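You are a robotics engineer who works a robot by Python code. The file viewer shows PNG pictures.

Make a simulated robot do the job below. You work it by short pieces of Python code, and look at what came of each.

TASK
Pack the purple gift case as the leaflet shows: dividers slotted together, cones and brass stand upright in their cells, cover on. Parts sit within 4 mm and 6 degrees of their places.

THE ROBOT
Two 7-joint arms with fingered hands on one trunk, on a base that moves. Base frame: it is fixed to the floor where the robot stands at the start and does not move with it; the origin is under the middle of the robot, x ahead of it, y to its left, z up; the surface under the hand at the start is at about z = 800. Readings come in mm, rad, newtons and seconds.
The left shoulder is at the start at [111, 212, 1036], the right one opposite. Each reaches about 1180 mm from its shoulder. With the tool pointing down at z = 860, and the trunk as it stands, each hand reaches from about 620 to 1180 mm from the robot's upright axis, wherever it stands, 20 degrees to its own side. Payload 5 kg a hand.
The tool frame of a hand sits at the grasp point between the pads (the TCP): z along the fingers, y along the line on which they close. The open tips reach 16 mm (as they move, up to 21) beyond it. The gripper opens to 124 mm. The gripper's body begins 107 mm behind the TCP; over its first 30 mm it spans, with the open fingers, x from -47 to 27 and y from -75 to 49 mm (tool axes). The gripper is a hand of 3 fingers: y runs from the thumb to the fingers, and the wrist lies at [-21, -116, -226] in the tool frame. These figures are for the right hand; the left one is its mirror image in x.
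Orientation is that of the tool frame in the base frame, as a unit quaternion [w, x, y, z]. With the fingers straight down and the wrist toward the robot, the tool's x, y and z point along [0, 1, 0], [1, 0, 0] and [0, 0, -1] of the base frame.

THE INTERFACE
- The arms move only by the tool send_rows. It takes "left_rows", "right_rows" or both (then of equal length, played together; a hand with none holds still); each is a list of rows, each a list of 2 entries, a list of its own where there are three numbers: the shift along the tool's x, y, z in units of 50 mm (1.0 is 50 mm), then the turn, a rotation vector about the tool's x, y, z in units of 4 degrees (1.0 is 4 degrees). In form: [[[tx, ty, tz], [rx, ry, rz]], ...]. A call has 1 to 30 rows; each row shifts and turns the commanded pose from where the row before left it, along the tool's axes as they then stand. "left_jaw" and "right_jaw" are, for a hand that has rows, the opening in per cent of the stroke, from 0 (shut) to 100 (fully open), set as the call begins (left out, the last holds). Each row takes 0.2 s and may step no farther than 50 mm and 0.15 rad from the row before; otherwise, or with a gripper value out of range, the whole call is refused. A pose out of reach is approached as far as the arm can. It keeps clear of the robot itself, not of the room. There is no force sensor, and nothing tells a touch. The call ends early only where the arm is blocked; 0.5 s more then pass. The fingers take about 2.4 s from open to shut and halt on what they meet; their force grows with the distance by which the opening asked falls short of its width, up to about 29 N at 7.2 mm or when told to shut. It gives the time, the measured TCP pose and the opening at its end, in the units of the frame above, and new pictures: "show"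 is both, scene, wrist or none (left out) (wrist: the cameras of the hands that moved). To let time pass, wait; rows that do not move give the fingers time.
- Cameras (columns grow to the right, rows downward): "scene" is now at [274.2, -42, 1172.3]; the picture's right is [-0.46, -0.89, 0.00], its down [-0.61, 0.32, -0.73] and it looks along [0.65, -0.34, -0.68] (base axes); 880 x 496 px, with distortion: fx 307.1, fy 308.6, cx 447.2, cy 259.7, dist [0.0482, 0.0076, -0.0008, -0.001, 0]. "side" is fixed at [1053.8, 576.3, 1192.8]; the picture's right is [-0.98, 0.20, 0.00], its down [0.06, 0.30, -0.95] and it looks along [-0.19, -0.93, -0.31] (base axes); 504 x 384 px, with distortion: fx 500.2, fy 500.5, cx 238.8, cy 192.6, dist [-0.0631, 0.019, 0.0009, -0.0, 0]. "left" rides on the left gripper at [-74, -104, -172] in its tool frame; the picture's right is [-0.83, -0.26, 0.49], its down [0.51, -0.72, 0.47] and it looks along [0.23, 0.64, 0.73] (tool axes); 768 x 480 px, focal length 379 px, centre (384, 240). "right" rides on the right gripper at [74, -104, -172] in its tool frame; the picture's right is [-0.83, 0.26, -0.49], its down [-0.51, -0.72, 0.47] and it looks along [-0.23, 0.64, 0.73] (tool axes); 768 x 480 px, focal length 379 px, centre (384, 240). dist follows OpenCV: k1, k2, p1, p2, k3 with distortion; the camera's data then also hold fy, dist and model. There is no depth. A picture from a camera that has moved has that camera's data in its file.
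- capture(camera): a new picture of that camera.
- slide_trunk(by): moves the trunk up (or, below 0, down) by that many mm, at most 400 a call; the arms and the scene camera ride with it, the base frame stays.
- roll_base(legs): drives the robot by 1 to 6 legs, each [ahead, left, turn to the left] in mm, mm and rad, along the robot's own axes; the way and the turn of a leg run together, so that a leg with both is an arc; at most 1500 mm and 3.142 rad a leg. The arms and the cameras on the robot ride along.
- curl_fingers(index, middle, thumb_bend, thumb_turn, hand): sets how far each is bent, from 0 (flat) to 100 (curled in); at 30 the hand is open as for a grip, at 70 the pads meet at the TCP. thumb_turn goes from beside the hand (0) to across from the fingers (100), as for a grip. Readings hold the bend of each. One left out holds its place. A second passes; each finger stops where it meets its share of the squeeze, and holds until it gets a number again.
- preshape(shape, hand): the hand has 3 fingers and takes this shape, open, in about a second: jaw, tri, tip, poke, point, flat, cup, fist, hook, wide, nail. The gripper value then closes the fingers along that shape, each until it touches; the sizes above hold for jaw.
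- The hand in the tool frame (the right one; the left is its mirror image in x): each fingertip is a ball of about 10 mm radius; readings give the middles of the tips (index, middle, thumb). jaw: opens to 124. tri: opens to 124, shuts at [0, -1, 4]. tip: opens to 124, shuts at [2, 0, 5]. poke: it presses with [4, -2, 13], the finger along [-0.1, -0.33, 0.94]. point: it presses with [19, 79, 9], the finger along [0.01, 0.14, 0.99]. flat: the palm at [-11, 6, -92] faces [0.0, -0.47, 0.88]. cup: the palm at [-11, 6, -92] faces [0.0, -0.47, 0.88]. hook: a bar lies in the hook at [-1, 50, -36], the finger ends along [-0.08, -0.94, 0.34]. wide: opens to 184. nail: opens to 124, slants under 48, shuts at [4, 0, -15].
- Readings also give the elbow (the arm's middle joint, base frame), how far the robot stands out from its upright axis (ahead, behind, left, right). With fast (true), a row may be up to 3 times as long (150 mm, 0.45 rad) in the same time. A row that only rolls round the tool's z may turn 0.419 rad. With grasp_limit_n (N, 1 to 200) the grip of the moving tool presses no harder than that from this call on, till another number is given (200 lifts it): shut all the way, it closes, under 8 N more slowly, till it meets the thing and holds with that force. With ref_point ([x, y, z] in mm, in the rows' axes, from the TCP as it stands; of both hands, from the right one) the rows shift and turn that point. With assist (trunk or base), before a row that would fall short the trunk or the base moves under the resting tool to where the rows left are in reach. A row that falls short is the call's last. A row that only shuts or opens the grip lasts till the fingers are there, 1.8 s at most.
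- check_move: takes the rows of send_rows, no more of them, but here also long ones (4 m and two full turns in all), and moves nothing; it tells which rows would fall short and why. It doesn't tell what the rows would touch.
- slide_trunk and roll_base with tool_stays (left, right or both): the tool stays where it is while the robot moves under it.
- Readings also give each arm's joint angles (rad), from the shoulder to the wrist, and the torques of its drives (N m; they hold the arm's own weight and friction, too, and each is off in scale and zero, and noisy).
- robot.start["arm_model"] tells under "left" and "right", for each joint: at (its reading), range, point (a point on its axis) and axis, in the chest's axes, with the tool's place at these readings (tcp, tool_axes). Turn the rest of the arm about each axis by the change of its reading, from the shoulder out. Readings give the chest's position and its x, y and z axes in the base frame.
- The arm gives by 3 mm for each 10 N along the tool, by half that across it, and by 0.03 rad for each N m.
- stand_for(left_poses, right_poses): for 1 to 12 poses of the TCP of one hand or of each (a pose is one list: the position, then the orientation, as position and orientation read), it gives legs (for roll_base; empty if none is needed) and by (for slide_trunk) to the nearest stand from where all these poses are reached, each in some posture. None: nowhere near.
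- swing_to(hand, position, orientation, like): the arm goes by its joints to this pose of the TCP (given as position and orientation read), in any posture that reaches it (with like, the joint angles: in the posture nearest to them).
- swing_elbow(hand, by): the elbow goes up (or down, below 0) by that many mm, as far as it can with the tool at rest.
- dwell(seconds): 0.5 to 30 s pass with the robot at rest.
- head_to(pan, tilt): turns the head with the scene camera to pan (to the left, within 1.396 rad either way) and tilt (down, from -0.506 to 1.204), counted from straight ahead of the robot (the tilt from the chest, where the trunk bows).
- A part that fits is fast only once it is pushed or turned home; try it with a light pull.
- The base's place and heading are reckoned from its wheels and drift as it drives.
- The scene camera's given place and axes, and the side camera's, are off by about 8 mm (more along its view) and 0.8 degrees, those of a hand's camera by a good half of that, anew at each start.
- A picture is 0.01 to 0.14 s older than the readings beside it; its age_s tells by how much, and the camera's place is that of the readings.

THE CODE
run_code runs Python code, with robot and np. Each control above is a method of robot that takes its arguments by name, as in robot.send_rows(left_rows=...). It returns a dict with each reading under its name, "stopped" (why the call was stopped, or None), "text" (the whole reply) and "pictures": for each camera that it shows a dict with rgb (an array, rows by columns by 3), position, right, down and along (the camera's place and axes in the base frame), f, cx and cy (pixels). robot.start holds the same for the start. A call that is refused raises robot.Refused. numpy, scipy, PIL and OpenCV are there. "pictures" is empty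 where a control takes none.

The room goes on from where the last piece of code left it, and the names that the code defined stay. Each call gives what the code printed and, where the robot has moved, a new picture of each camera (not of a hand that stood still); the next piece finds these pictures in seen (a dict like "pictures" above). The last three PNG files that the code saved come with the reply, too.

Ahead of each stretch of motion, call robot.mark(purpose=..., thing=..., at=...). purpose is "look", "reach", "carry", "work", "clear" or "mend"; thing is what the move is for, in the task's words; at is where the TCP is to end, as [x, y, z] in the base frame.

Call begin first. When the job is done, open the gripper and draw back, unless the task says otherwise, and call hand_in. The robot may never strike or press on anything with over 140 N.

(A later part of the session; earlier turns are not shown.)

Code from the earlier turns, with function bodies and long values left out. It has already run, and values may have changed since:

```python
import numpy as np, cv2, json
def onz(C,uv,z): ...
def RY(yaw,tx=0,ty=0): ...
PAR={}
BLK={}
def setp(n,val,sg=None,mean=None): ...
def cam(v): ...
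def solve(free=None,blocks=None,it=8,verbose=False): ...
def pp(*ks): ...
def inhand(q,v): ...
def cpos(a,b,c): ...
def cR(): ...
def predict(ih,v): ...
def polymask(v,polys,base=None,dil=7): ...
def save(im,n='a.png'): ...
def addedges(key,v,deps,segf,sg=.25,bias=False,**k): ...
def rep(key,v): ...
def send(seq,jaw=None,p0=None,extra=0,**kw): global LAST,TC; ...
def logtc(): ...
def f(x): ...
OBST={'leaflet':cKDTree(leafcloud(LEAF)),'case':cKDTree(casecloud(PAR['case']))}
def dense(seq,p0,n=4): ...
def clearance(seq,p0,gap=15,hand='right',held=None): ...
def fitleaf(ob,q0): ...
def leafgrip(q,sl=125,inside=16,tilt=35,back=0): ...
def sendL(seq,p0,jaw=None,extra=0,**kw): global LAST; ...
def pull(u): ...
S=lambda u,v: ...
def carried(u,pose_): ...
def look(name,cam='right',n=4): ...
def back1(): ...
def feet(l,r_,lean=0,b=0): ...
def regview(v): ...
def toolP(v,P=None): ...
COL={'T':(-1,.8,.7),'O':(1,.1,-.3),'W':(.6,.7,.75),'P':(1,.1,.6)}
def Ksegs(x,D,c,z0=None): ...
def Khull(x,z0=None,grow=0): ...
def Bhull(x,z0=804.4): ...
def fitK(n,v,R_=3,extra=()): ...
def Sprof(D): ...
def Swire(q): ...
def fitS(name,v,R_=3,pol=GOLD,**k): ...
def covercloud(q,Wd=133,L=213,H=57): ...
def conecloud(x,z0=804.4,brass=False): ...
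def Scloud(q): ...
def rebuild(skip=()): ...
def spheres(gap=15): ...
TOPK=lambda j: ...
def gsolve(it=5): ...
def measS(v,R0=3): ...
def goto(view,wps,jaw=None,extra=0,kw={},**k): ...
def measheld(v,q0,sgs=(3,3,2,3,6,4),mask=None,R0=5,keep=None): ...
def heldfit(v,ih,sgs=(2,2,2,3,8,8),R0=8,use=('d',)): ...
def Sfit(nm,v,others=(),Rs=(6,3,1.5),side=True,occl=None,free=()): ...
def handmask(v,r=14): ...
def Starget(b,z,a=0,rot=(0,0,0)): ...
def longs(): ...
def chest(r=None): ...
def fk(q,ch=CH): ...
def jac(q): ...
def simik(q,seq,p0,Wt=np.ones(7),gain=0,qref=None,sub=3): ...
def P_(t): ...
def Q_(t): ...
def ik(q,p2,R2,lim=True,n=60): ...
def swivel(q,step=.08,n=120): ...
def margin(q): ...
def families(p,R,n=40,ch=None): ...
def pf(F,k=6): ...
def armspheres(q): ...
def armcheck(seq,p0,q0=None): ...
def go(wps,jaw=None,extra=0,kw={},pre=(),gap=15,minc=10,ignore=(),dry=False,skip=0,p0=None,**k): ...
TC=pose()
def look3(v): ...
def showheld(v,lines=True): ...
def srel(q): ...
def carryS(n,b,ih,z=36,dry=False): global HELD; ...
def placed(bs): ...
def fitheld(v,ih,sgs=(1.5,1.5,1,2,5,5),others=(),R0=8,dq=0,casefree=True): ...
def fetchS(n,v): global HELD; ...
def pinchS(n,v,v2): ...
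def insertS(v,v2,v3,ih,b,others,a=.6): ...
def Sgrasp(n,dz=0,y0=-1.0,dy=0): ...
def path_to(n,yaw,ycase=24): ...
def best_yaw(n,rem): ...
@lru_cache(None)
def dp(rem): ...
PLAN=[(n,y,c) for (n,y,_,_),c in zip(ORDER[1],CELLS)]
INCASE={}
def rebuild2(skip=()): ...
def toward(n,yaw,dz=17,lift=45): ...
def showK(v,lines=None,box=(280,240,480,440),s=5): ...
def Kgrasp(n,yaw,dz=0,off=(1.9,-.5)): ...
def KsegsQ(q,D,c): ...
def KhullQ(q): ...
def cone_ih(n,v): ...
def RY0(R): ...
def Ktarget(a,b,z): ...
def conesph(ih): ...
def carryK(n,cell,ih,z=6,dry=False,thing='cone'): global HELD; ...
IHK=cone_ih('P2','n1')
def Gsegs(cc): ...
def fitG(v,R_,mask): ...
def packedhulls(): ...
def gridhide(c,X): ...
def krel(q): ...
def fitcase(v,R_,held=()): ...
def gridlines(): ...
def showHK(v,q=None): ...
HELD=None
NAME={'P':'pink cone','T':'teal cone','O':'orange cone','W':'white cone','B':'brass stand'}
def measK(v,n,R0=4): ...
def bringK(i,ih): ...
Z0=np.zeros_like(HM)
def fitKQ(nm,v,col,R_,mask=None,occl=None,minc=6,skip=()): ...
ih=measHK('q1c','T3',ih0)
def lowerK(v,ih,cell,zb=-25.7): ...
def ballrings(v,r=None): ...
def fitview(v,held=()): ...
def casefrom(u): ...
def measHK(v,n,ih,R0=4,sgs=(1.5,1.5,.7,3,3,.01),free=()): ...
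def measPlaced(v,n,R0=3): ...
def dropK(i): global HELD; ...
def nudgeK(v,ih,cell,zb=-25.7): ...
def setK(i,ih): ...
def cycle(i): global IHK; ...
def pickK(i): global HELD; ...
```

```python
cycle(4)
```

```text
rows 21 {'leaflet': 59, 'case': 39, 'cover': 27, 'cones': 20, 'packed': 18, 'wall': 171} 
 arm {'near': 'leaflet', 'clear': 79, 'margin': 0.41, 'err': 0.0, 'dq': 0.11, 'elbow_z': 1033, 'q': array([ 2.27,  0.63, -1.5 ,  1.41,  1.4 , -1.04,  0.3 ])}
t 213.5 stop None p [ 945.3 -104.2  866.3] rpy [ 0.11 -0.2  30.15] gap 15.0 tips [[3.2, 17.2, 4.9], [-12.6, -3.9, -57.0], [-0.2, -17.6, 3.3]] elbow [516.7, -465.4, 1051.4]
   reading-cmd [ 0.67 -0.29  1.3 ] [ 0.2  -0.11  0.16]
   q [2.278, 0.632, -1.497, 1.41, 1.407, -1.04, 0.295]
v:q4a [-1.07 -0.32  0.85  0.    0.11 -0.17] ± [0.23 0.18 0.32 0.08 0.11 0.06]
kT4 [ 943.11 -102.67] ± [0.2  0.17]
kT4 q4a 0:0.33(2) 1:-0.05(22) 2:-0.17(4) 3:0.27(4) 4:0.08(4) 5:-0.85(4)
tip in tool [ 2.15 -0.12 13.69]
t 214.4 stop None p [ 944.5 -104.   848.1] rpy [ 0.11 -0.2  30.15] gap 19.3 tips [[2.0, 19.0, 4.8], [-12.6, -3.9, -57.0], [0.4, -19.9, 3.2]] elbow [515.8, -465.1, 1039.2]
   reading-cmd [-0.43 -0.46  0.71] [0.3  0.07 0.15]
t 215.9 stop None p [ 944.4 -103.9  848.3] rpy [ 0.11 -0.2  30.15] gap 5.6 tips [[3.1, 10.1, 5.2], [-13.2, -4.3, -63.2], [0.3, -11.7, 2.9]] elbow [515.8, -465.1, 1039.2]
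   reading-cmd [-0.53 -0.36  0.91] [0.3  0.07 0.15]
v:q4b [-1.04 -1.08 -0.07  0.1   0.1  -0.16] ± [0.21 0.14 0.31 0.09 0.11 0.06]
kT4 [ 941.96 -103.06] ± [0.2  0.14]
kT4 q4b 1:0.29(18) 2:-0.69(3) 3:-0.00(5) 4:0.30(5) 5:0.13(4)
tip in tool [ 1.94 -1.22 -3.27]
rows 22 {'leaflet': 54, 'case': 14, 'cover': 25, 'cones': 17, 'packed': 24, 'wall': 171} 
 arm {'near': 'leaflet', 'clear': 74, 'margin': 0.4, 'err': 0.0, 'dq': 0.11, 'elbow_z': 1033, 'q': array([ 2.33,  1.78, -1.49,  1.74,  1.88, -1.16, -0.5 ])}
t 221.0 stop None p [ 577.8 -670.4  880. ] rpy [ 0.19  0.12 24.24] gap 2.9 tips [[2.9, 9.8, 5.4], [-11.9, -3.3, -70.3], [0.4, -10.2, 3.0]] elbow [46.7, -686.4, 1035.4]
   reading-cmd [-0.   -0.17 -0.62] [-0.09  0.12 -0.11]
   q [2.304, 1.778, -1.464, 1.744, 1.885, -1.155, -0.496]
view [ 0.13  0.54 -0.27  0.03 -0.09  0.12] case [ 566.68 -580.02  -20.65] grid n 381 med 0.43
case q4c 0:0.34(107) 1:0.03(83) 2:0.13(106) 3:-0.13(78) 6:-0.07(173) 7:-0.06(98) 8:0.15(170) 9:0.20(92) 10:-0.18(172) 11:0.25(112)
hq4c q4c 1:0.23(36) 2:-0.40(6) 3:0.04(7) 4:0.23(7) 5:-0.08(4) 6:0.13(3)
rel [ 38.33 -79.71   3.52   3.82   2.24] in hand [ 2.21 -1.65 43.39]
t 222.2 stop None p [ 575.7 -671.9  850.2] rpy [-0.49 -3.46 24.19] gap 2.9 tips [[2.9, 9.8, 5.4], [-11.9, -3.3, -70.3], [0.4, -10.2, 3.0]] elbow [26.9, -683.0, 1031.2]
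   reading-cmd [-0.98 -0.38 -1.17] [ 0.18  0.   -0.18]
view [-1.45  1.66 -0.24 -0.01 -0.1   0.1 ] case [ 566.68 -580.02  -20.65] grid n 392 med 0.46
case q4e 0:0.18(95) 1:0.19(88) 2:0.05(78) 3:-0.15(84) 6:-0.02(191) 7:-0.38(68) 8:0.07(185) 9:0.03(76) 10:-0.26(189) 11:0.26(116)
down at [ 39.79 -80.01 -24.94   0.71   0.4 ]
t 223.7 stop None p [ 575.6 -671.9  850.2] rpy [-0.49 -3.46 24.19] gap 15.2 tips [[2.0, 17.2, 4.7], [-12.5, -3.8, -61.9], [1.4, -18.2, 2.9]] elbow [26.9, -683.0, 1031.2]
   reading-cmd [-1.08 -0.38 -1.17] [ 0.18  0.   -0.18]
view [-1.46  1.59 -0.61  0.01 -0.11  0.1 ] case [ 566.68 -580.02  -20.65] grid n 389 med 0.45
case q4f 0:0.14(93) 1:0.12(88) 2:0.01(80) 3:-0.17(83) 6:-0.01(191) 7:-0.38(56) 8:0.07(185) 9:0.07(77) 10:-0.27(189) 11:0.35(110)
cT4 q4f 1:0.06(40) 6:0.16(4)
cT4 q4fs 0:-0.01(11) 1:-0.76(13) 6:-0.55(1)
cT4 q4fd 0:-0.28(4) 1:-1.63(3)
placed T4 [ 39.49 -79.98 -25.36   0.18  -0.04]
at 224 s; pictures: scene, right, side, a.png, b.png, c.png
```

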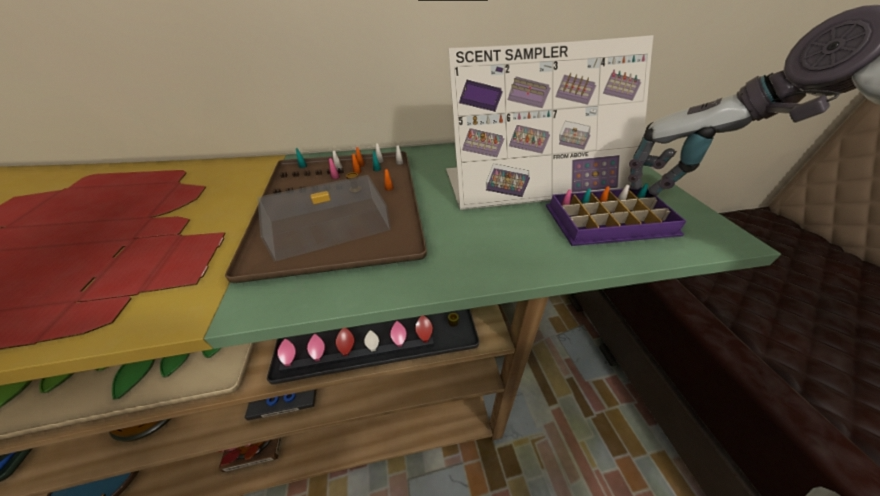

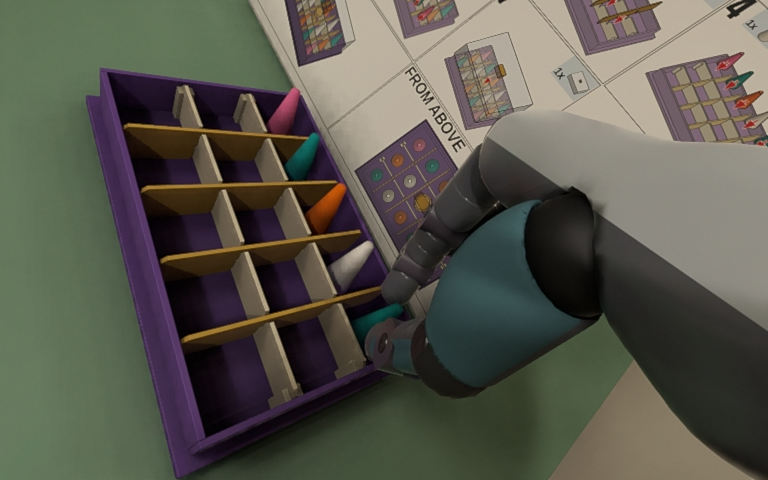

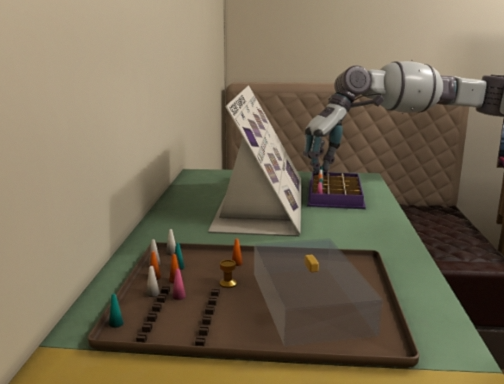

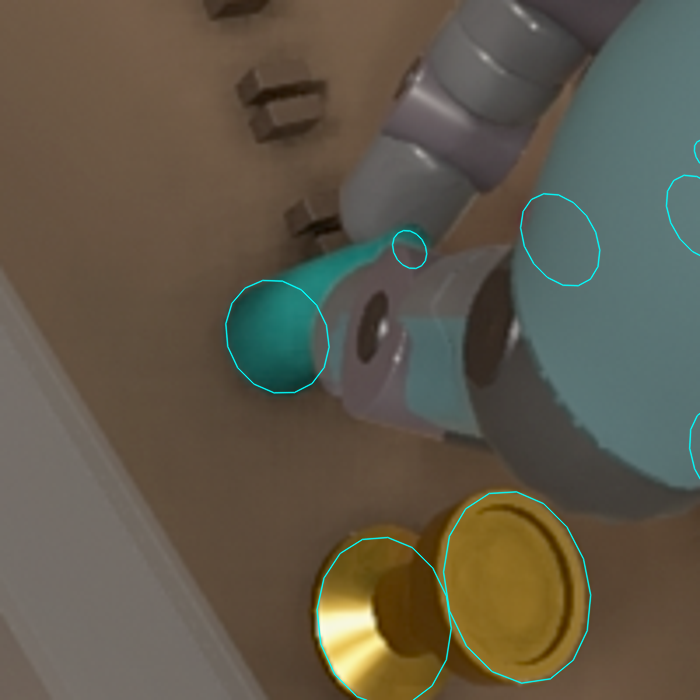

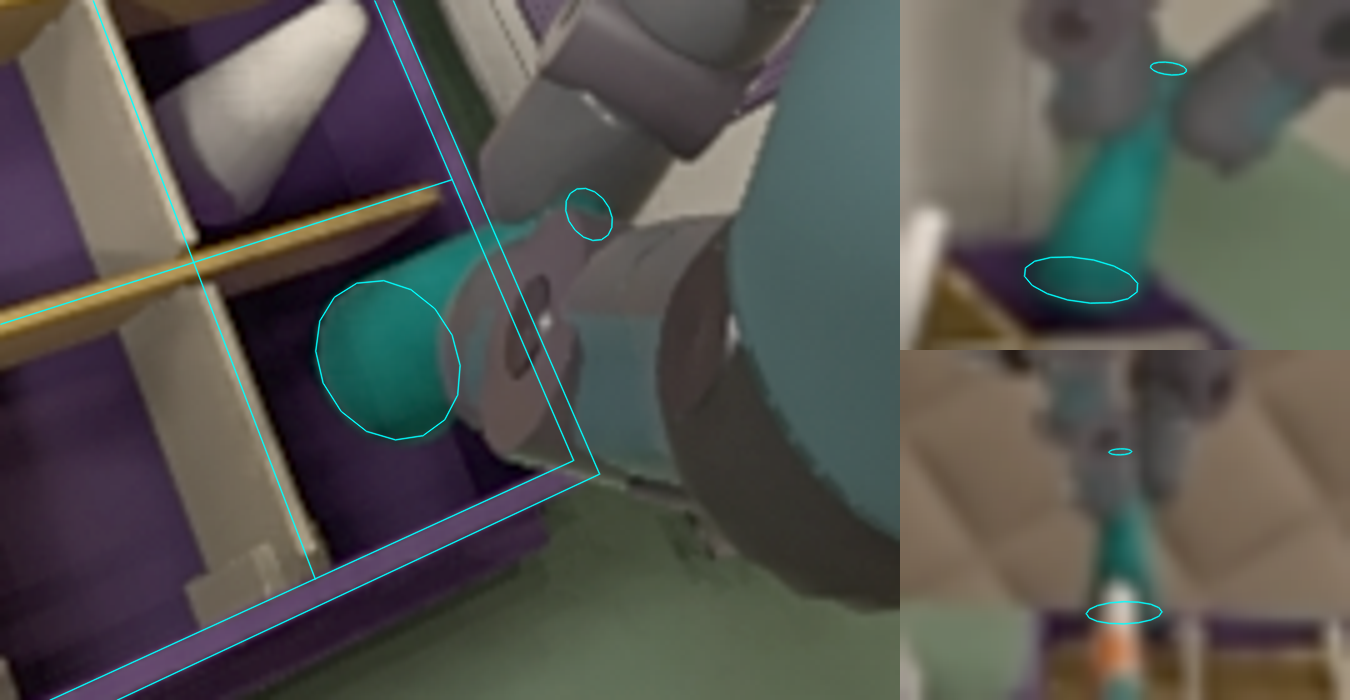

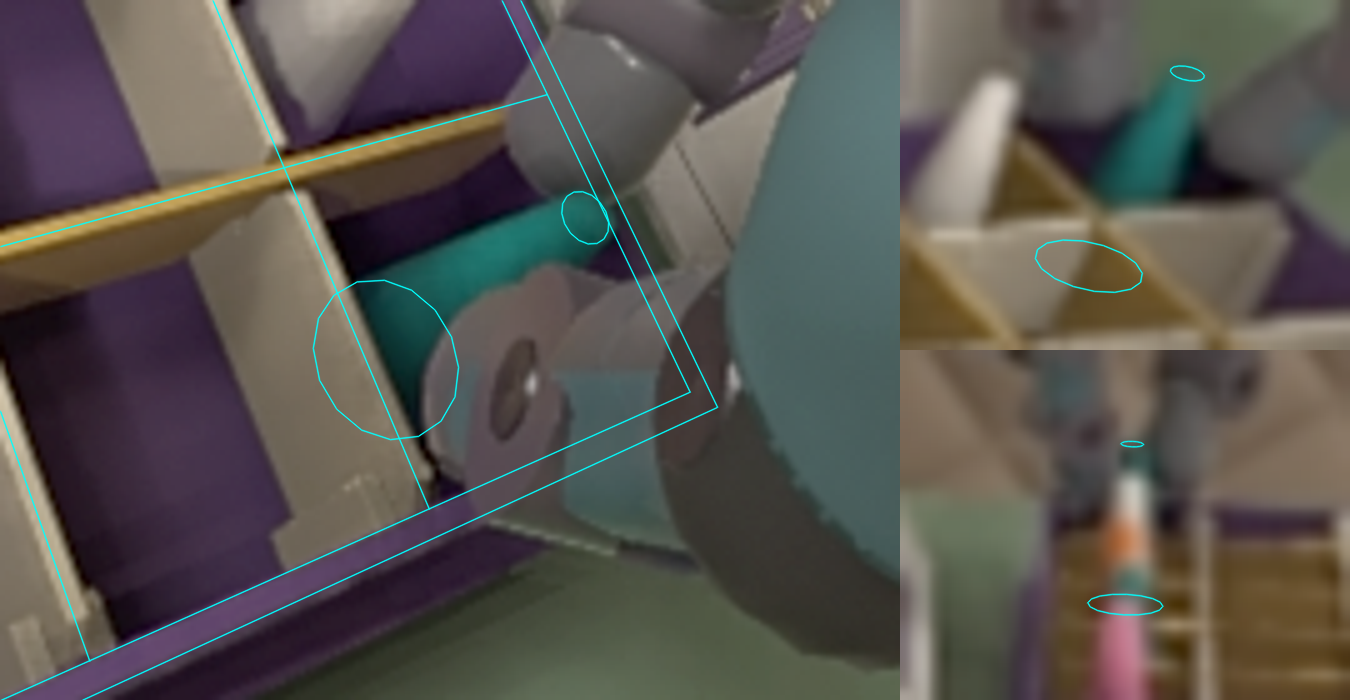

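```python
ZG=847.3
cycle(5)
```

```text
rows 22 {'leaflet': 63, 'case': 43, 'cover': 54, 'cones': 13, 'packed': 21, 'wall': 78} 
 arm {'near': 'leaflet', 'clear': 41, 'margin': 0.38, 'err': 0.0, 'dq': 0.15, 'elbow_z': 1035, 'q': array([ 2.25,  0.6 , -1.45,  1.23,  1.23, -1.11,  0.51])}
t 228.6 stop None p [1012.5 -179.6  864.3] rpy [ 0.24 -0.1   9.82] gap 15.7 tips [[2.0, 17.2, 4.7], [-11.5, -3.8, -57.5], [1.4, -18.2, 2.9]] elbow [524.3, -454.1, 1045.4]
   reading-cmd [-0.66  1.51  0.  ] [ 0.25 -0.06 -0.18]
   q [2.278, 0.6, -1.494, 1.232, 1.258, -1.091, 0.522]
v:q5a [-0.84 -0.63  1.71  0.15 -0.11 -0.14] ± [0.05 0.04 0.07 0.04 0.06 0.02]
kO3 [1012.17 -179.54] ± [0.06 0.07]
kO3 q5a 1:0.19(20) 2:-0.99(4) 3:0.12(4) 4:0.17(4) 5:-0.25(4)
tip in tool [ 0.64  1.28 13.7 ]
t 229.9 stop None p [1015.9 -181.9  846.6] rpy [-0.37  0.44 10.39] gap 17.5 tips [[1.2, 19.3, 3.8], [-11.5, -3.8, -57.5], [-0.4, -21.5, 4.6]] elbow [527.3, -451.1, 1038.9]
   reading-cmd [0.84 0.05 0.78] [-0.17  0.3   0.06]
t 231.2 stop None p [1015.9 -182.   846.3] rpy [-0.37  0.44 10.39] gap 3.8 tips [[3.9, 8.0, 3.5], [-12.2, -4.9, -62.5], [1.0, -9.3, 3.4]] elbow [527.3, -451.1, 1038.9]
   reading-cmd [ 0.84 -0.05  0.48] [-0.17  0.3   0.06]
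v:q5b [-0.86 -0.67  1.08  0.08 -0.2  -0.18] ± [0.04 0.03 0.06 0.03 0.06 0.02]
kO3 [1012.1  -179.64] ± [0.82 0.59]
kO3 q5b 1:-0.00(1)
tip in tool [ 2.33 -2.34 -4.97]
Traceback (most recent call last):
  File "code130", line 2, in <module>
    cycle(5)
    ~~~~~^^^
  File "code127", line 26, in cycle
    IHK=pickK(i); IHK=bringK(i,IHK); setK(i,IHK)
  File "code128", line 13, in pickK
    assert np.abs(e-[1.9,-1,-4.2]).max()<3 and 20<g<29, (e,g)
           ^^^^^^^^^^^^^^^^^^^^^^^^^^^^^^^^^^^^^^^^^^^
AssertionError: (array([ 2.33, -2.34, -4.97]), np.float64(17.3))
at 231 s; pictures: scene, right, side, a.png
```

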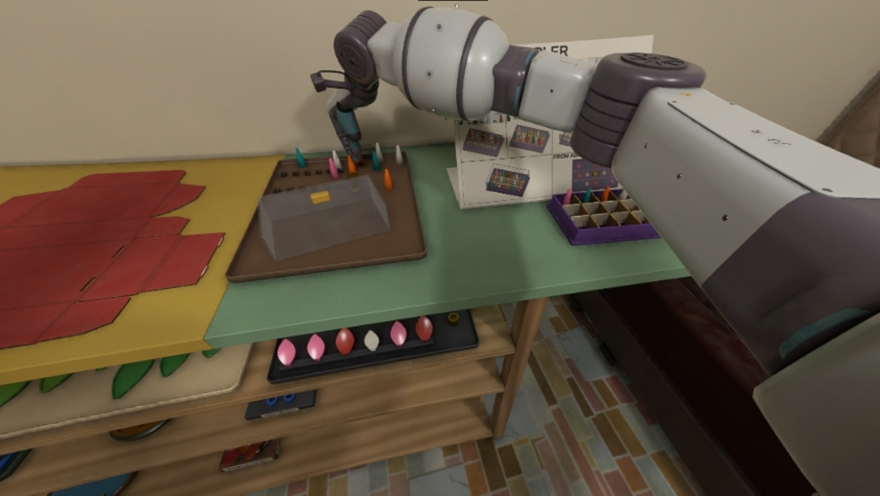

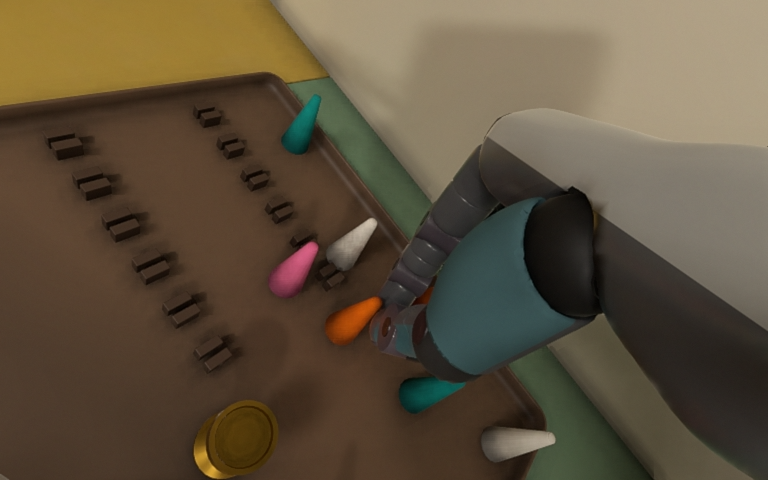

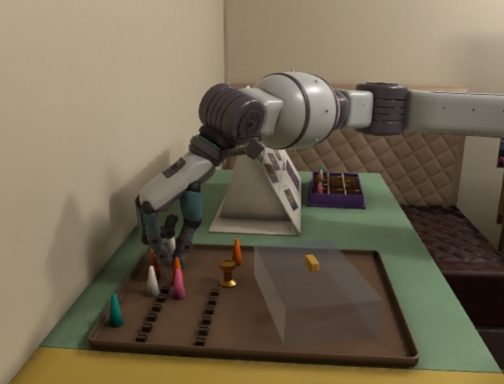

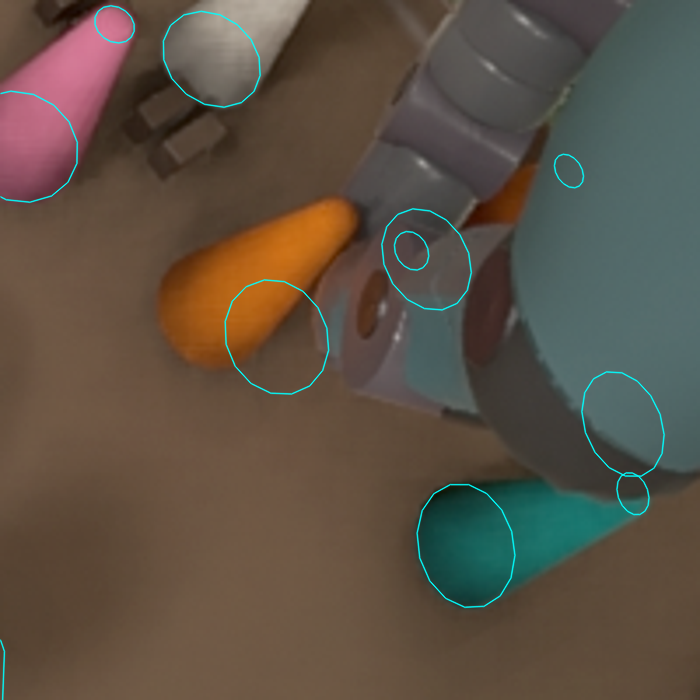

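```python
v='q5b'; C=cam(v)
X=onz(C,np.array([280+336/3.5,240+216/3.5]),852.1); print(X)
setp('kO3',X[:2],(4,4))
for k in [k for k in BLK if k[0]=='kO3']: BLK.pop(k)
for R_ in (4,2,1.5):
    C=cam(v); addedges('kO3',v,['kO3','Kdim'],lambda P:Ksegs(P['kO3'],P['Kdim'],C['c']),R_=R_,pol=[COL['O']]*7,mask=Z0,minc=6,step=1.5)
    solve(free=['kO3'])
pp('kO3'); rep('kO3',v); p,R=toolP(v); print(R.T@(np.r_[PAR['kO3'],852.1]-p))
rebuild2(skip=('O3',)); g=Kgrasp('O3',10); print(clearance([g],(p,R),gap=20))
save(showK(v),'a.png')
```

```text
[1008.57 -166.76  852.1 ]
kO3 [1008.62 -167.21] ± [0.04 0.04]
kO3 q5b 0:-0.06(25) 1:-0.02(24) 2:-1.44(3) 3:-0.02(5) 4:-0.02(5) 5:-0.17(4) 6:-0.23(3)
[15.17 -3.57 -5.  ]
{'leaflet': array([96]), 'case': array([384]), 'cover': array([77]), 'cones': array([12]), 'packed': array([396]), 'wall': array([78])}
at 231 s; pictures: a.png
```

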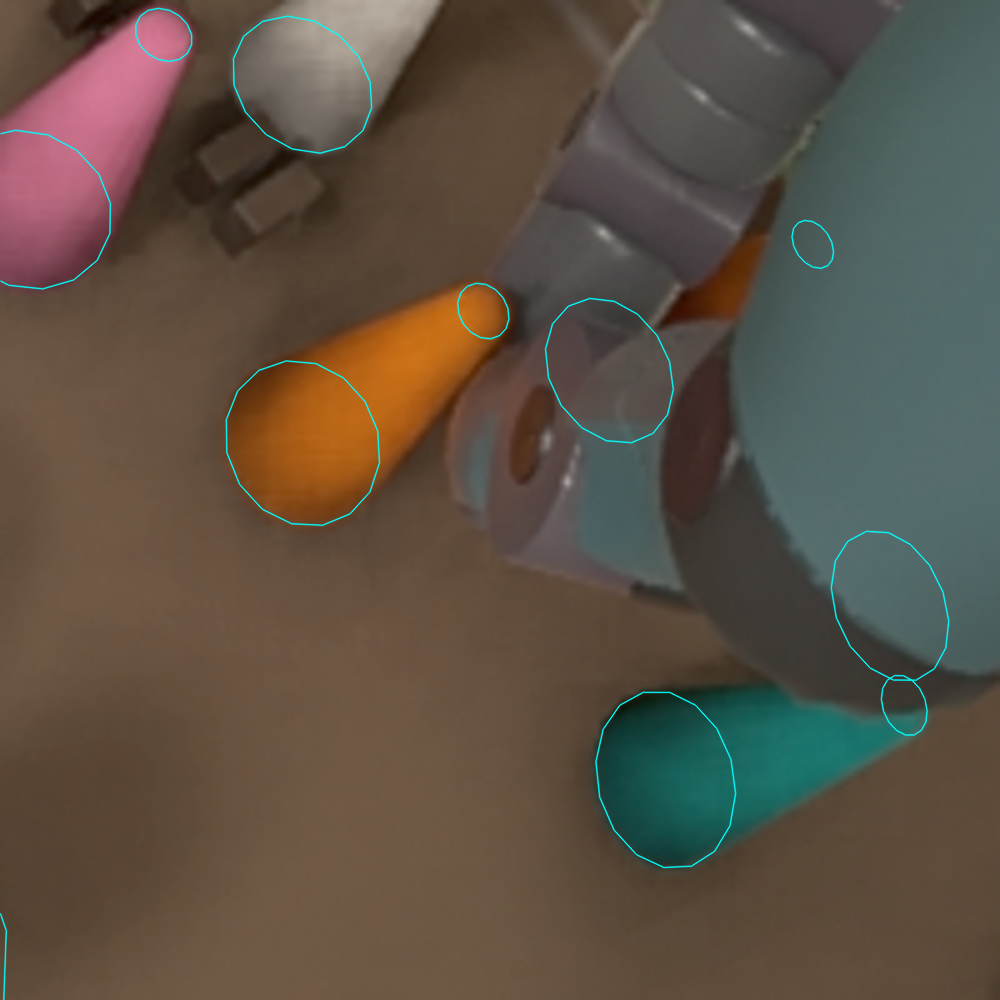

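```python
def Kgrasp(n,yaw,dz=0,off=(1.3,-.7)):
    R=RY(yaw); return np.r_[PAR['k'+n][:2],ZG+dz]-R[:,0]*off[0]-R[:,1]*off[1],R
robot.mark(purpose='mend',thing='orange cone',at=[float(x) for x in Kgrasp('O3',10)[0]])
send([TC],jaw=16)
goto('q5b',[Kgrasp('O3',10)],v=8,acc=8)
e=measK('q5g','O3'); save(showK('q5g',s=3.5),'a.png')
assert np.abs(e-[1.3,-.7,-4.8]).max()<2.2,e
r=send([TC],jaw=0,grasp_limit_n=5)
e=measK('q5b2','O3'); save(showK('q5b2',s=3.5),'b.png')
```

```text
t 231.9 stop None p [1015.9 -182.   846.3] rpy [-0.37  0.44 10.39] gap 18.7 tips [[2.1, 20.3, 4.9], [-12.2, -4.7, -56.5], [-0.2, -20.0, 4.2]] elbow [527.3, -451.1, 1038.9]
   reading-cmd [ 0.84 -0.05  0.48] [-0.17  0.3   0.06]
t 233.0 stop None p [1011.3 -168.7  845.7] rpy [ 0.23 -0.1  10.3 ] gap 18.9 tips [[2.1, 20.3, 4.9], [-12.2, -4.7, -56.5], [-0.2, -20.0, 4.2]] elbow [529.2, -448.4, 1042.8]
   reading-cmd [ 1.54  0.11 -0.26] [0.37 0.01 0.14]
v:q5g [-0.09 -0.28  0.21  0.06 -0.08 -0.19] ± [0.04 0.03 0.07 0.04 0.06 0.02]
kO3 [1008.84 -167.6 ] ± [0.06 0.06]
kO3 q5g 1:0.28(16) 2:-0.53(4) 3:0.15(5) 4:0.09(5) 5:0.19(3)
tip in tool [ 0.85 -1.24 -4.69]
t 234.1 stop None p [1011.3 -168.7  845.5] rpy [ 0.23 -0.1  10.3 ] gap 6.4 tips [[2.5, 12.4, 4.9], [-11.9, -4.6, -59.3], [-0.1, -13.2, 3.1]] elbow [529.2, -448.4, 1042.8]
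   reading-cmd [ 1.54  0.11 -0.46] [0.37 0.01 0.14]
v:q5b2 [-0.37 -0.57  0.46  0.07 -0.14 -0.19] ± [0.04 0.03 0.06 0.03 0.06 0.02]
kO3 [1009.34 -166.71] ± [0.06 0.07]
kO3 q5b2 1:0.38(17) 2:-1.25(4) 3:0.02(5) 4:0.13(5) 5:0.35(3)
tip in tool [ 1.89 -0.32 -4.66]
at 234 s; pictures: scene, right, side, a.png, b.png
```

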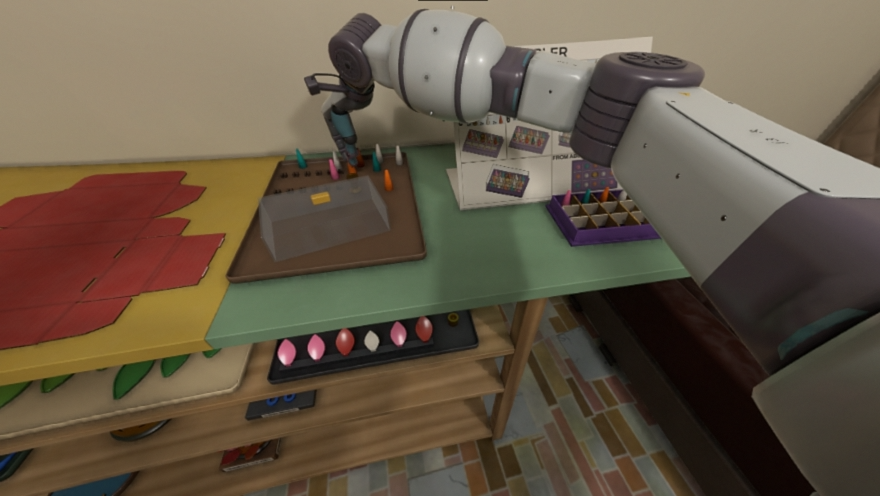

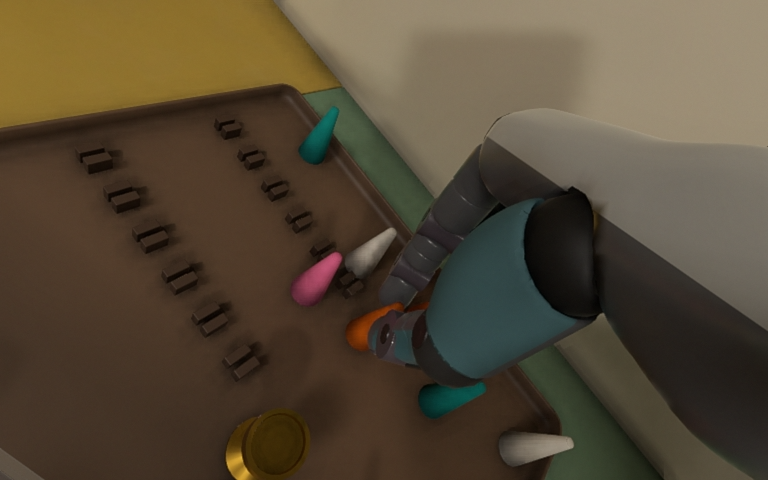

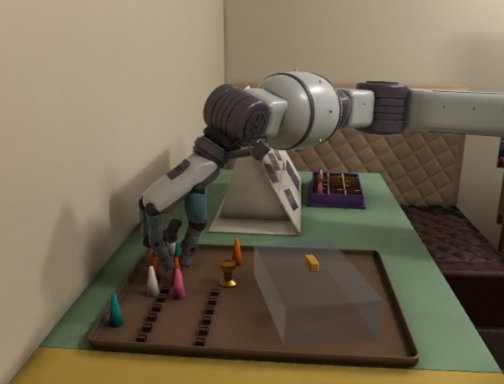

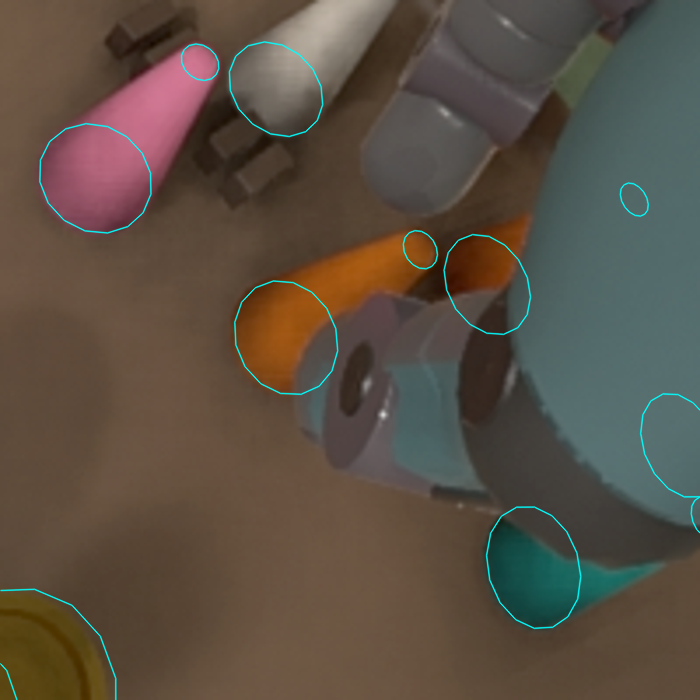

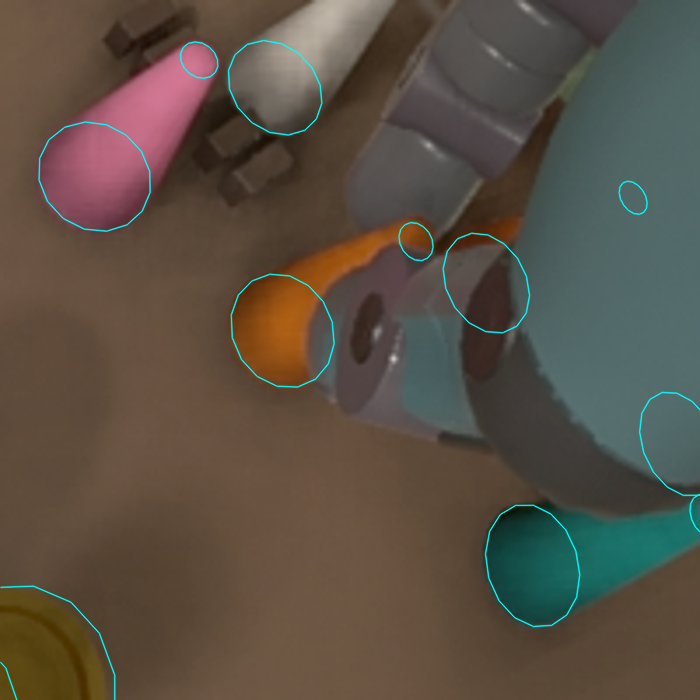

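```python
IHK=cone_ih('O3','q5b2'); IHK=bringK(5,IHK); setK(5,IHK)
```

```text
rows 19 {'leaflet': 73, 'case': 14, 'cover': 32, 'cones': 17, 'packed': 24, 'wall': 85} 
 arm {'near': 'leaflet', 'clear': 43, 'margin': 0.36, 'err': 0.0, 'dq': 0.14, 'elbow_z': 1036, 'q': array([ 2.32,  1.72, -1.49,  2.06,  1.69, -1.07, -0.09])}
t 238.4 stop None p [ 595.  -506.7  878.6] rpy [ 0.35 -0.32 24.08] gap 4.1 tips [[2.5, 12.0, 5.1], [-12.5, -3.7, -67.9], [-0.1, -13.2, 3.1]] elbow [71.1, -688.7, 1035.0]
   reading-cmd [-0.95  0.02 -0.75] [ 0.13 -0.1  -0.27]
   q [2.302, 1.719, -1.468, 2.063, 1.696, -1.065, -0.082]
view [-0.54  0.82 -1.21  0.36  0.1   0.39] case [ 566.68 -580.02  -20.65] grid n 155 med 0.45
case q5c 0:0.12(45) 2:0.12(38) 3:-0.13(57) 6:0.05(89) 8:0.23(88) 10:-0.02(83)
hq5c q5c 1:0.13(40) 2:-0.04(6) 3:0.05(7) 4:-0.09(7) 5:0.32(6) 6:-0.01(4)
rel [-1.9  80.01  4.69  2.32  1.61] in hand [ 1.22 -1.3  41.71]
t 239.6 stop None p [ 596.5 -507.8  848.3] rpy [-0.19 -2.44 24.09] gap 4.1 tips [[2.5, 12.0, 5.1], [-12.5, -3.7, -67.9], [-0.1, -13.2, 3.1]] elbow [58.4, -690.4, 1034.0]
   reading-cmd [ 0.43  0.23 -0.6 ] [-0.01 -0.11 -0.29]
view [-0.4  -0.22  1.01  0.18 -0.04  0.21] case [ 566.68 -580.02  -20.65] grid n 142 med 0.32
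case q5e 0:0.01(42) 1:-0.06(50) 2:0.03(41) 3:-0.01(47) 6:0.01(108) 8:0.24(106) 10:0.03(98)
down at [  0.18  79.35 -24.76   0.4    0.78]
t 241.0 stop None p [ 596.3 -507.6  848.2] rpy [-0.19 -2.44 24.09] gap 12.8 tips [[1.9, 17.0, 6.0], [-11.7, -4.6, -62.7], [0.2, -18.4, 3.5]] elbow [58.4, -690.4, 1034.0]
   reading-cmd [ 0.23  0.43 -0.7 ] [-0.01 -0.11 -0.29]
view [-0.54 -0.08  0.16  0.12 -0.02  0.17] case [ 566.68 -580.02  -20.65] grid n 142 med 0.35
case q5f 0:0.09(42) 1:-0.02(50) 2:0.05(40) 3:-0.08(46) 6:0.01(109) 8:0.25(106) 10:0.04(98)
cO3 q5f 1:0.05(39) 6:0.28(4)
cO3 q5fs 0:-0.37(5) 1:-1.06(13) 6:-0.01(1)
cO3 q5fd 0:0.08(9) 1:-1.38(2) 6:-0.26(1)
placed O3 [  0.41  79.7  -25.36   0.15  -0.15]
at 241 s; pictures: scene, right, side, b.png, c.png
```

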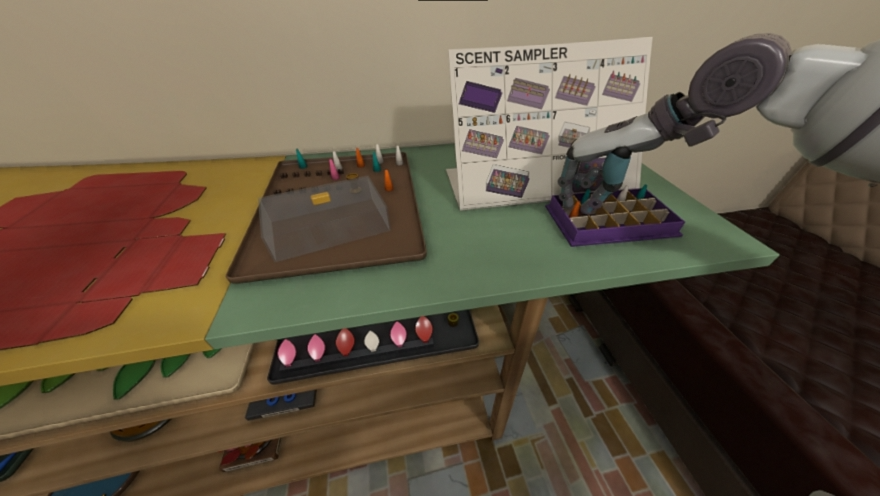

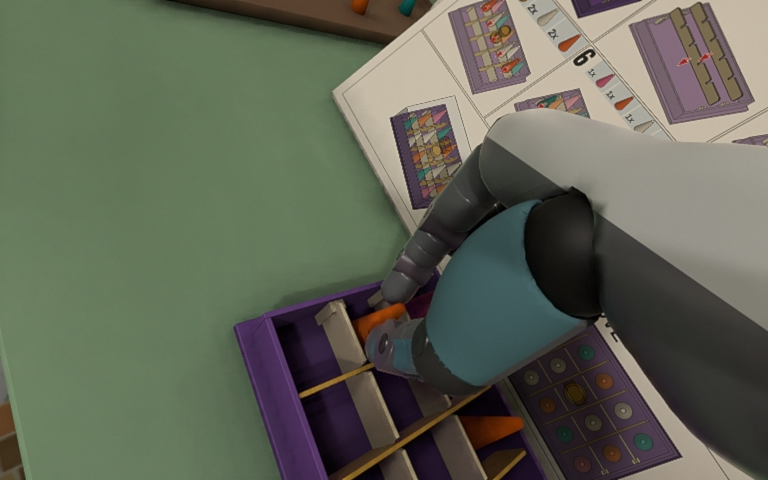

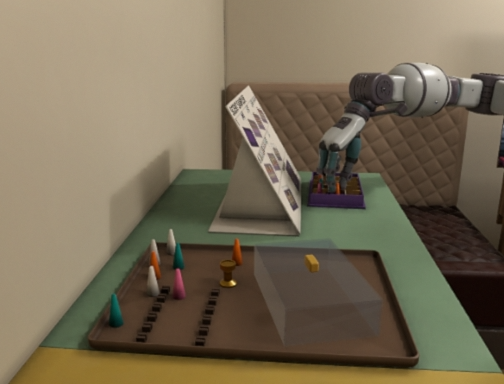

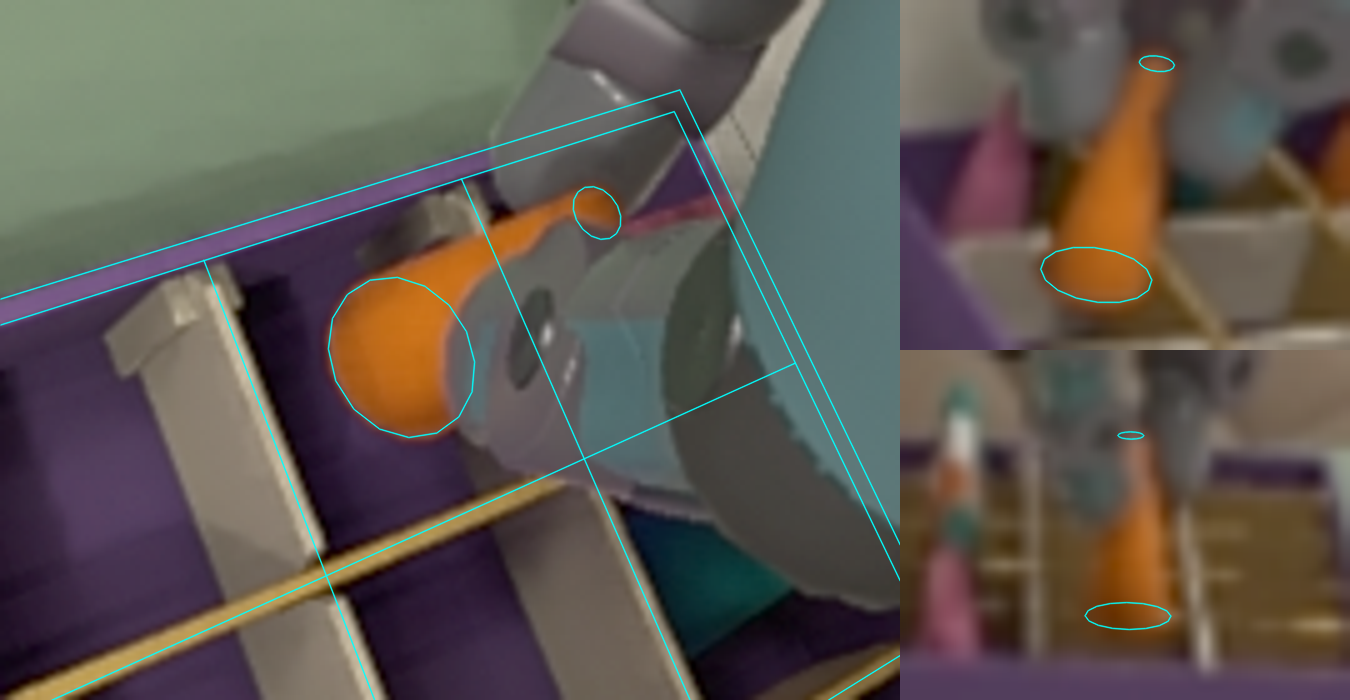

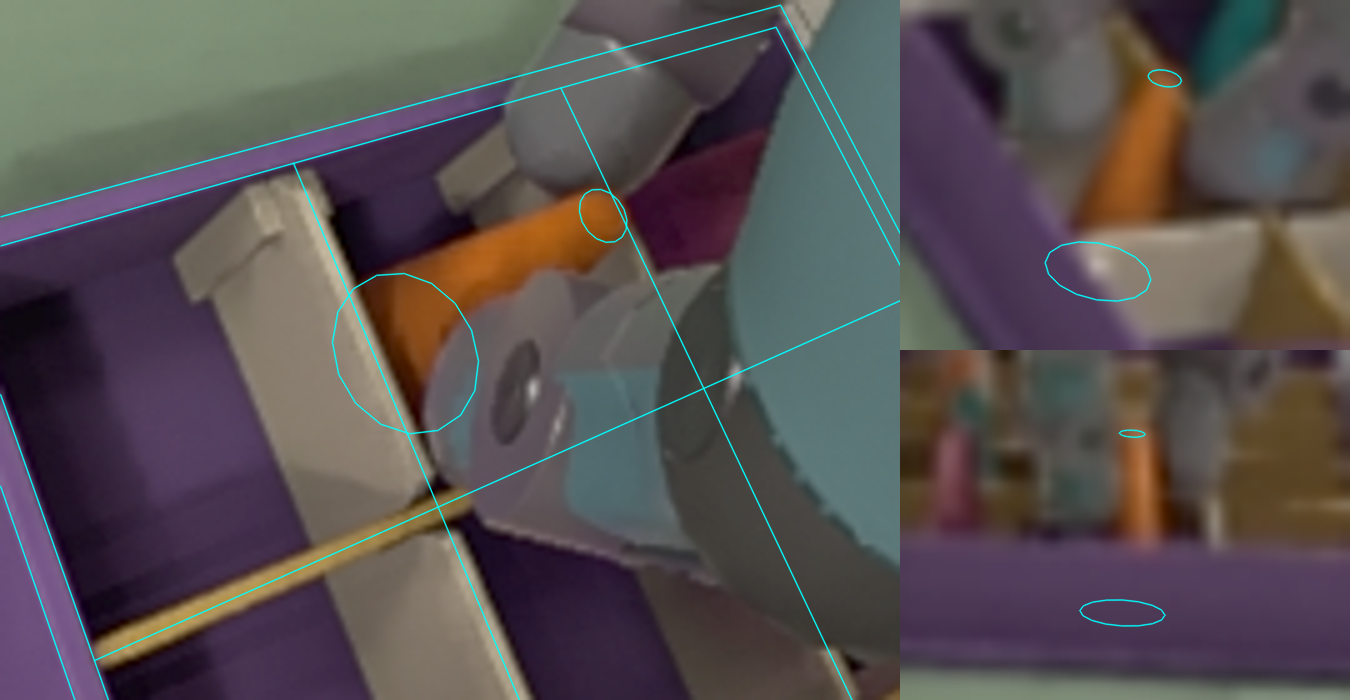

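```python
def pickK(i):
    global HELD
    n,yaw,cell=PLAN[i]; HELD=None; rebuild2(skip=(n,)); v=f'q{i}'
    wps=toward(n,yaw)
    robot.mark(purpose='reach',thing=NAME[n[0]],at=[float(x) for x in Kgrasp(n,yaw)[0]])
    go(wps,skip=2,gap=18,minc=7); logtc()
    e=measK(v+'a',n)
    if not np.abs(e-[1.3,-.7,12.2]).max()<4.5: save(showK(v+'a'),'a.png'); raise AssertionError(e)
    goto(v+'a',[Kgrasp(n,yaw)],jaw=15,v=12,acc=8)
    e=measK(v+'g',n); d=e-[1.3,-.7,-4.8]
    if not np.abs(d).max()<4: save(showK(v+'g'),'a.png'); raise AssertionError(e)
    if abs(d[0])>1.6 or abs(d[1])>2 or abs(d[2])>2: p,R=toolP(v+'g'); send([(p+R@d,R)],p0=(p,R))
    r=send([TC],jaw=0,grasp_limit_n=5)
    e=measK(v+'b',n); save(showK(v+'b',s=3.5),'a.png')
    t=np.array(r['right_fingertips']); g=t[0,1]-t[2,1]
    assert np.abs(e-[1.5,-1,-4.8]).max()<3 and 20.5<g<29, (e,g)
    return cone_ih(n,v+'b')
rebuild2(skip=('W3',))
for y in (-25,-30,-35,-40): 
    print(y); seq,qq=go(toward('W3',y)+[Kgrasp('W3',y)],dry=True,skip=2,gap=18)
S=armspheres(qq); d=OBST['leaflet'].query(S[:,:3])[0]-S[:,3]; print(np.round(d))
```

```text
-25
rows 19 {'leaflet': 50, 'case': 38, 'cover': 78, 'cones': 39, 'packed': 18, 'wall': 52} 
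 arm {'near': 'leaflet', 'clear': 25, 'margin': 0.31, 'err': 0.0, 'dq': 0.24, 'elbow_z': 1038, 'q': array([ 2.25,  0.67, -1.5 ,  1.25,  0.99, -1.31,  1.08])}
-30
rows 19 {'leaflet': 60, 'case': 38, 'cover': 78, 'cones': 41, 'packed': 18, 'wall': 54} 
 arm {'near': 'leaflet', 'clear': 28, 'margin': 0.31, 'err': 0.0, 'dq': 0.25, 'elbow_z': 1038, 'q': array([ 2.26,  0.65, -1.51,  1.24,  0.97, -1.36,  1.16])}
-35
rows 19 {'leaflet': 68, 'case': 38, 'cover': 77, 'cones': 38, 'packed': 18, 'wall': 57} 
 arm {'near': 'leaflet', 'clear': 28, 'margin': 0.3, 'err': 0.0, 'dq': 0.26, 'elbow_z': 1038, 'q': array([ 2.26,  0.63, -1.51,  1.23,  0.95, -1.41,  1.24])}
-40
rows 19 {'leaflet': 68, 'case': 38, 'cover': 76, 'cones': 35, 'packed': 18, 'wall': 59} 
 arm {'near': 'leaflet', 'clear': 29, 'margin': 0.29, 'err': 0.0, 'dq': 0.27, 'elbow_z': 1038, 'q': array([ 2.26,  0.61, -1.52,  1.21,  0.94, -1.46,  1.32])}
[481. 432. 383. 335. 287. 238. 184. 168. 138. 102.  53.  29.  40.  62.  79.]
at 241 s; pictures: none, as the robot has not moved
```

```python
cycle(6)
```

```text
rows 19 {'leaflet': 62, 'case': 37, 'cover': 77, 'cones': 43, 'packed': 17, 'wall': 54} 
 arm {'near': 'leaflet', 'clear': 35, 'margin': 0.31, 'err': 0.0, 'dq': 0.25, 'elbow_z': 1038, 'q': array([ 2.27,  0.65, -1.5 ,  1.24,  0.98, -1.38,  1.15])}
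t 245.5 stop None p [1009.  -292.4  864.7] rpy [ -0.1    0.06 -30.1 ] gap 13.1 tips [[1.9, 17.0, 6.0], [-13.4, -4.6, -57.9], [0.2, -18.4, 3.5]] elbow [515.0, -467.7, 1052.9]
   reading-cmd [-0.25  2.02  0.4 ] [-0.06  0.1  -0.1 ]
   q [2.283, 0.644, -1.518, 1.239, 0.991, -1.377, 1.154]
v:q6a [-0.94  1.09  1.05  0.18 -0.32 -0.19] ± [0.06 0.06 0.12 0.05 0.05 0.02]
kW3 [1009.29 -292.49] ± [0.06 0.09]
kW3 q6a 1:0.15(21) 3:-0.19(4) 4:0.15(4) 5:0.22(4)
tip in tool [ 0.95  1.26 12.41]
t 246.6 stop None p [1011.4 -295.8  846.7] rpy [ -0.1    0.06 -30.1 ] gap 16.0 tips [[2.4, 18.0, 6.5], [-13.4, -4.6, -57.9], [0.6, -19.9, 4.4]] elbow [513.2, -470.8, 1047.7]
   reading-cmd [ 0.65 -0.18 -0.43] [ 0.1   0.09 -0.32]
v:q6g [-0.71  0.58 -0.53  0.16 -0.36 -0.12] ± [0.05 0.04 0.11 0.05 0.05 0.02]
kW3 [1009.31 -292.55] ± [0.06 0.08]
kW3 q6g 1:0.16(18) 2:-1.50(1) 3:-0.16(5) 4:0.09(5) 5:0.34(4)
tip in tool [ 2.62 -1.17 -5.61]
t 247.9 stop None p [1011.1 -295.8  846.4] rpy [ -0.1    0.06 -30.1 ] gap 5.3 tips [[2.9, 11.8, 5.1], [-12.5, -4.3, -63.1], [-0.2, -14.2, 2.8]] elbow [513.2, -470.8, 1047.7]
   reading-cmd [ 0.35 -0.18 -0.73] [ 0.1   0.09 -0.32]
v:q6b [-0.43  0.11 -0.12  0.16 -0.48 -0.16] ± [0.05 0.04 0.11 0.05 0.05 0.02]
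kW3 [1008.83 -291.76] ± [0.06 0.08]
kW3 q6b 1:0.23(19) 2:-1.55(1) 3:-0.30(5) 4:0.20(5) 5:0.76(4)
tip in tool [ 3.44 -2.14 -5.34]
rows 20 {'leaflet': 59, 'case': 32, 'cover': 57, 'cones': 33, 'packed': 23, 'wall': 52} 
 arm {'near': 'leaflet', 'clear': 30, 'margin': 0.3, 'err': 0.0, 'dq': 0.22, 'elbow_z': 1033, 'q': array([ 2.34,  1.76, -1.5 ,  2.01,  1.74, -1.09, -0.19])}
t 252.3 stop None p [ 582.6 -544.2  879.7] rpy [ 0.25  0.03 24.5 ] gap 3.6 tips [[2.9, 11.8, 5.1], [-12.1, -3.4, -68.5], [-0.7, -13.0, 3.4]] elbow [54.8, -686.9, 1035.6]
   reading-cmd [-1.54  0.62  1.08] [0.02 0.12 0.14]
   q [2.325, 1.759, -1.484, 2.012, 1.745, -1.091, -0.187]
view [ 0.43  1.66 -0.12  0.29 -0.08  0.26] case [ 566.68 -580.02  -20.65] grid n 208 med 0.46
case q6c 0:0.12(43) 1:0.06(80) 2:0.29(35) 3:-0.13(77) 6:0.02(121) 8:0.23(120) 10:-0.22(113)
hq6c q6c 1:0.16(40) 2:-0.09(6) 3:-0.05(7) 4:0.10(7) 5:0.16(6) 6:0.06(4)
rel [-1.91 40.88  5.    2.6   1.05] in hand [ 2.93 -1.91 41.99]
t 253.6 stop None p [ 584.  -546.1  849.7] rpy [-0.6  -2.03 24.35] gap 4.4 tips [[2.9, 11.8, 5.1], [-12.1, -3.4, -68.5], [1.0, -12.8, 3.0]] elbow [43.4, -687.2, 1032.8]
   reading-cmd [-0.02  0.27  1.58] [ 0.07  0.08 -0.02]
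view [ 0.85  0.24 -0.65  0.14 -0.12  0.24] case [ 566.67 -580.02  -20.65] grid n 200 med 0.49
case q6e 0:-0.10(40) 1:0.01(84) 2:0.02(39) 3:-0.19(81) 6:0.04(144) 8:0.22(141) 10:-0.21(131)
down at [  1.28  39.77 -26.05   0.45   0.21]
t 255.1 stop None p [ 584.1 -546.   849.2] rpy [-0.6  -2.03 24.35] gap 14.3 tips [[1.7, 17.2, 4.5], [-13.3, -2.8, -66.1], [-0.4, -18.2, 3.5]] elbow [43.4, -687.2, 1032.8]
   reading-cmd [0.08 0.37 1.08] [ 0.07  0.08 -0.02]
view [ 0.58  0.52 -0.61 -0.11  0.02  0.05] case [ 566.67 -580.02  -20.65] grid n 182 med 0.56
case q6f 0:0.05(38) 1:0.07(84) 2:-0.06(38) 3:-0.26(81) 6:0.02(144) 8:0.24(141) 10:-0.07(131)
cW3 q6f 1:0.09(39) 6:0.17(4)
cW3 q6fs 0:-0.04(5) 1:-1.14(13)
cW3 q6fd 0:-0.20(3) 1:-1.76(1) 6:-0.47(1)
placed W3 [  0.91  40.44 -25.46   0.18  -0.13]
at 255 s; pictures: scene, right, side, a.png, b.png, c.png
```

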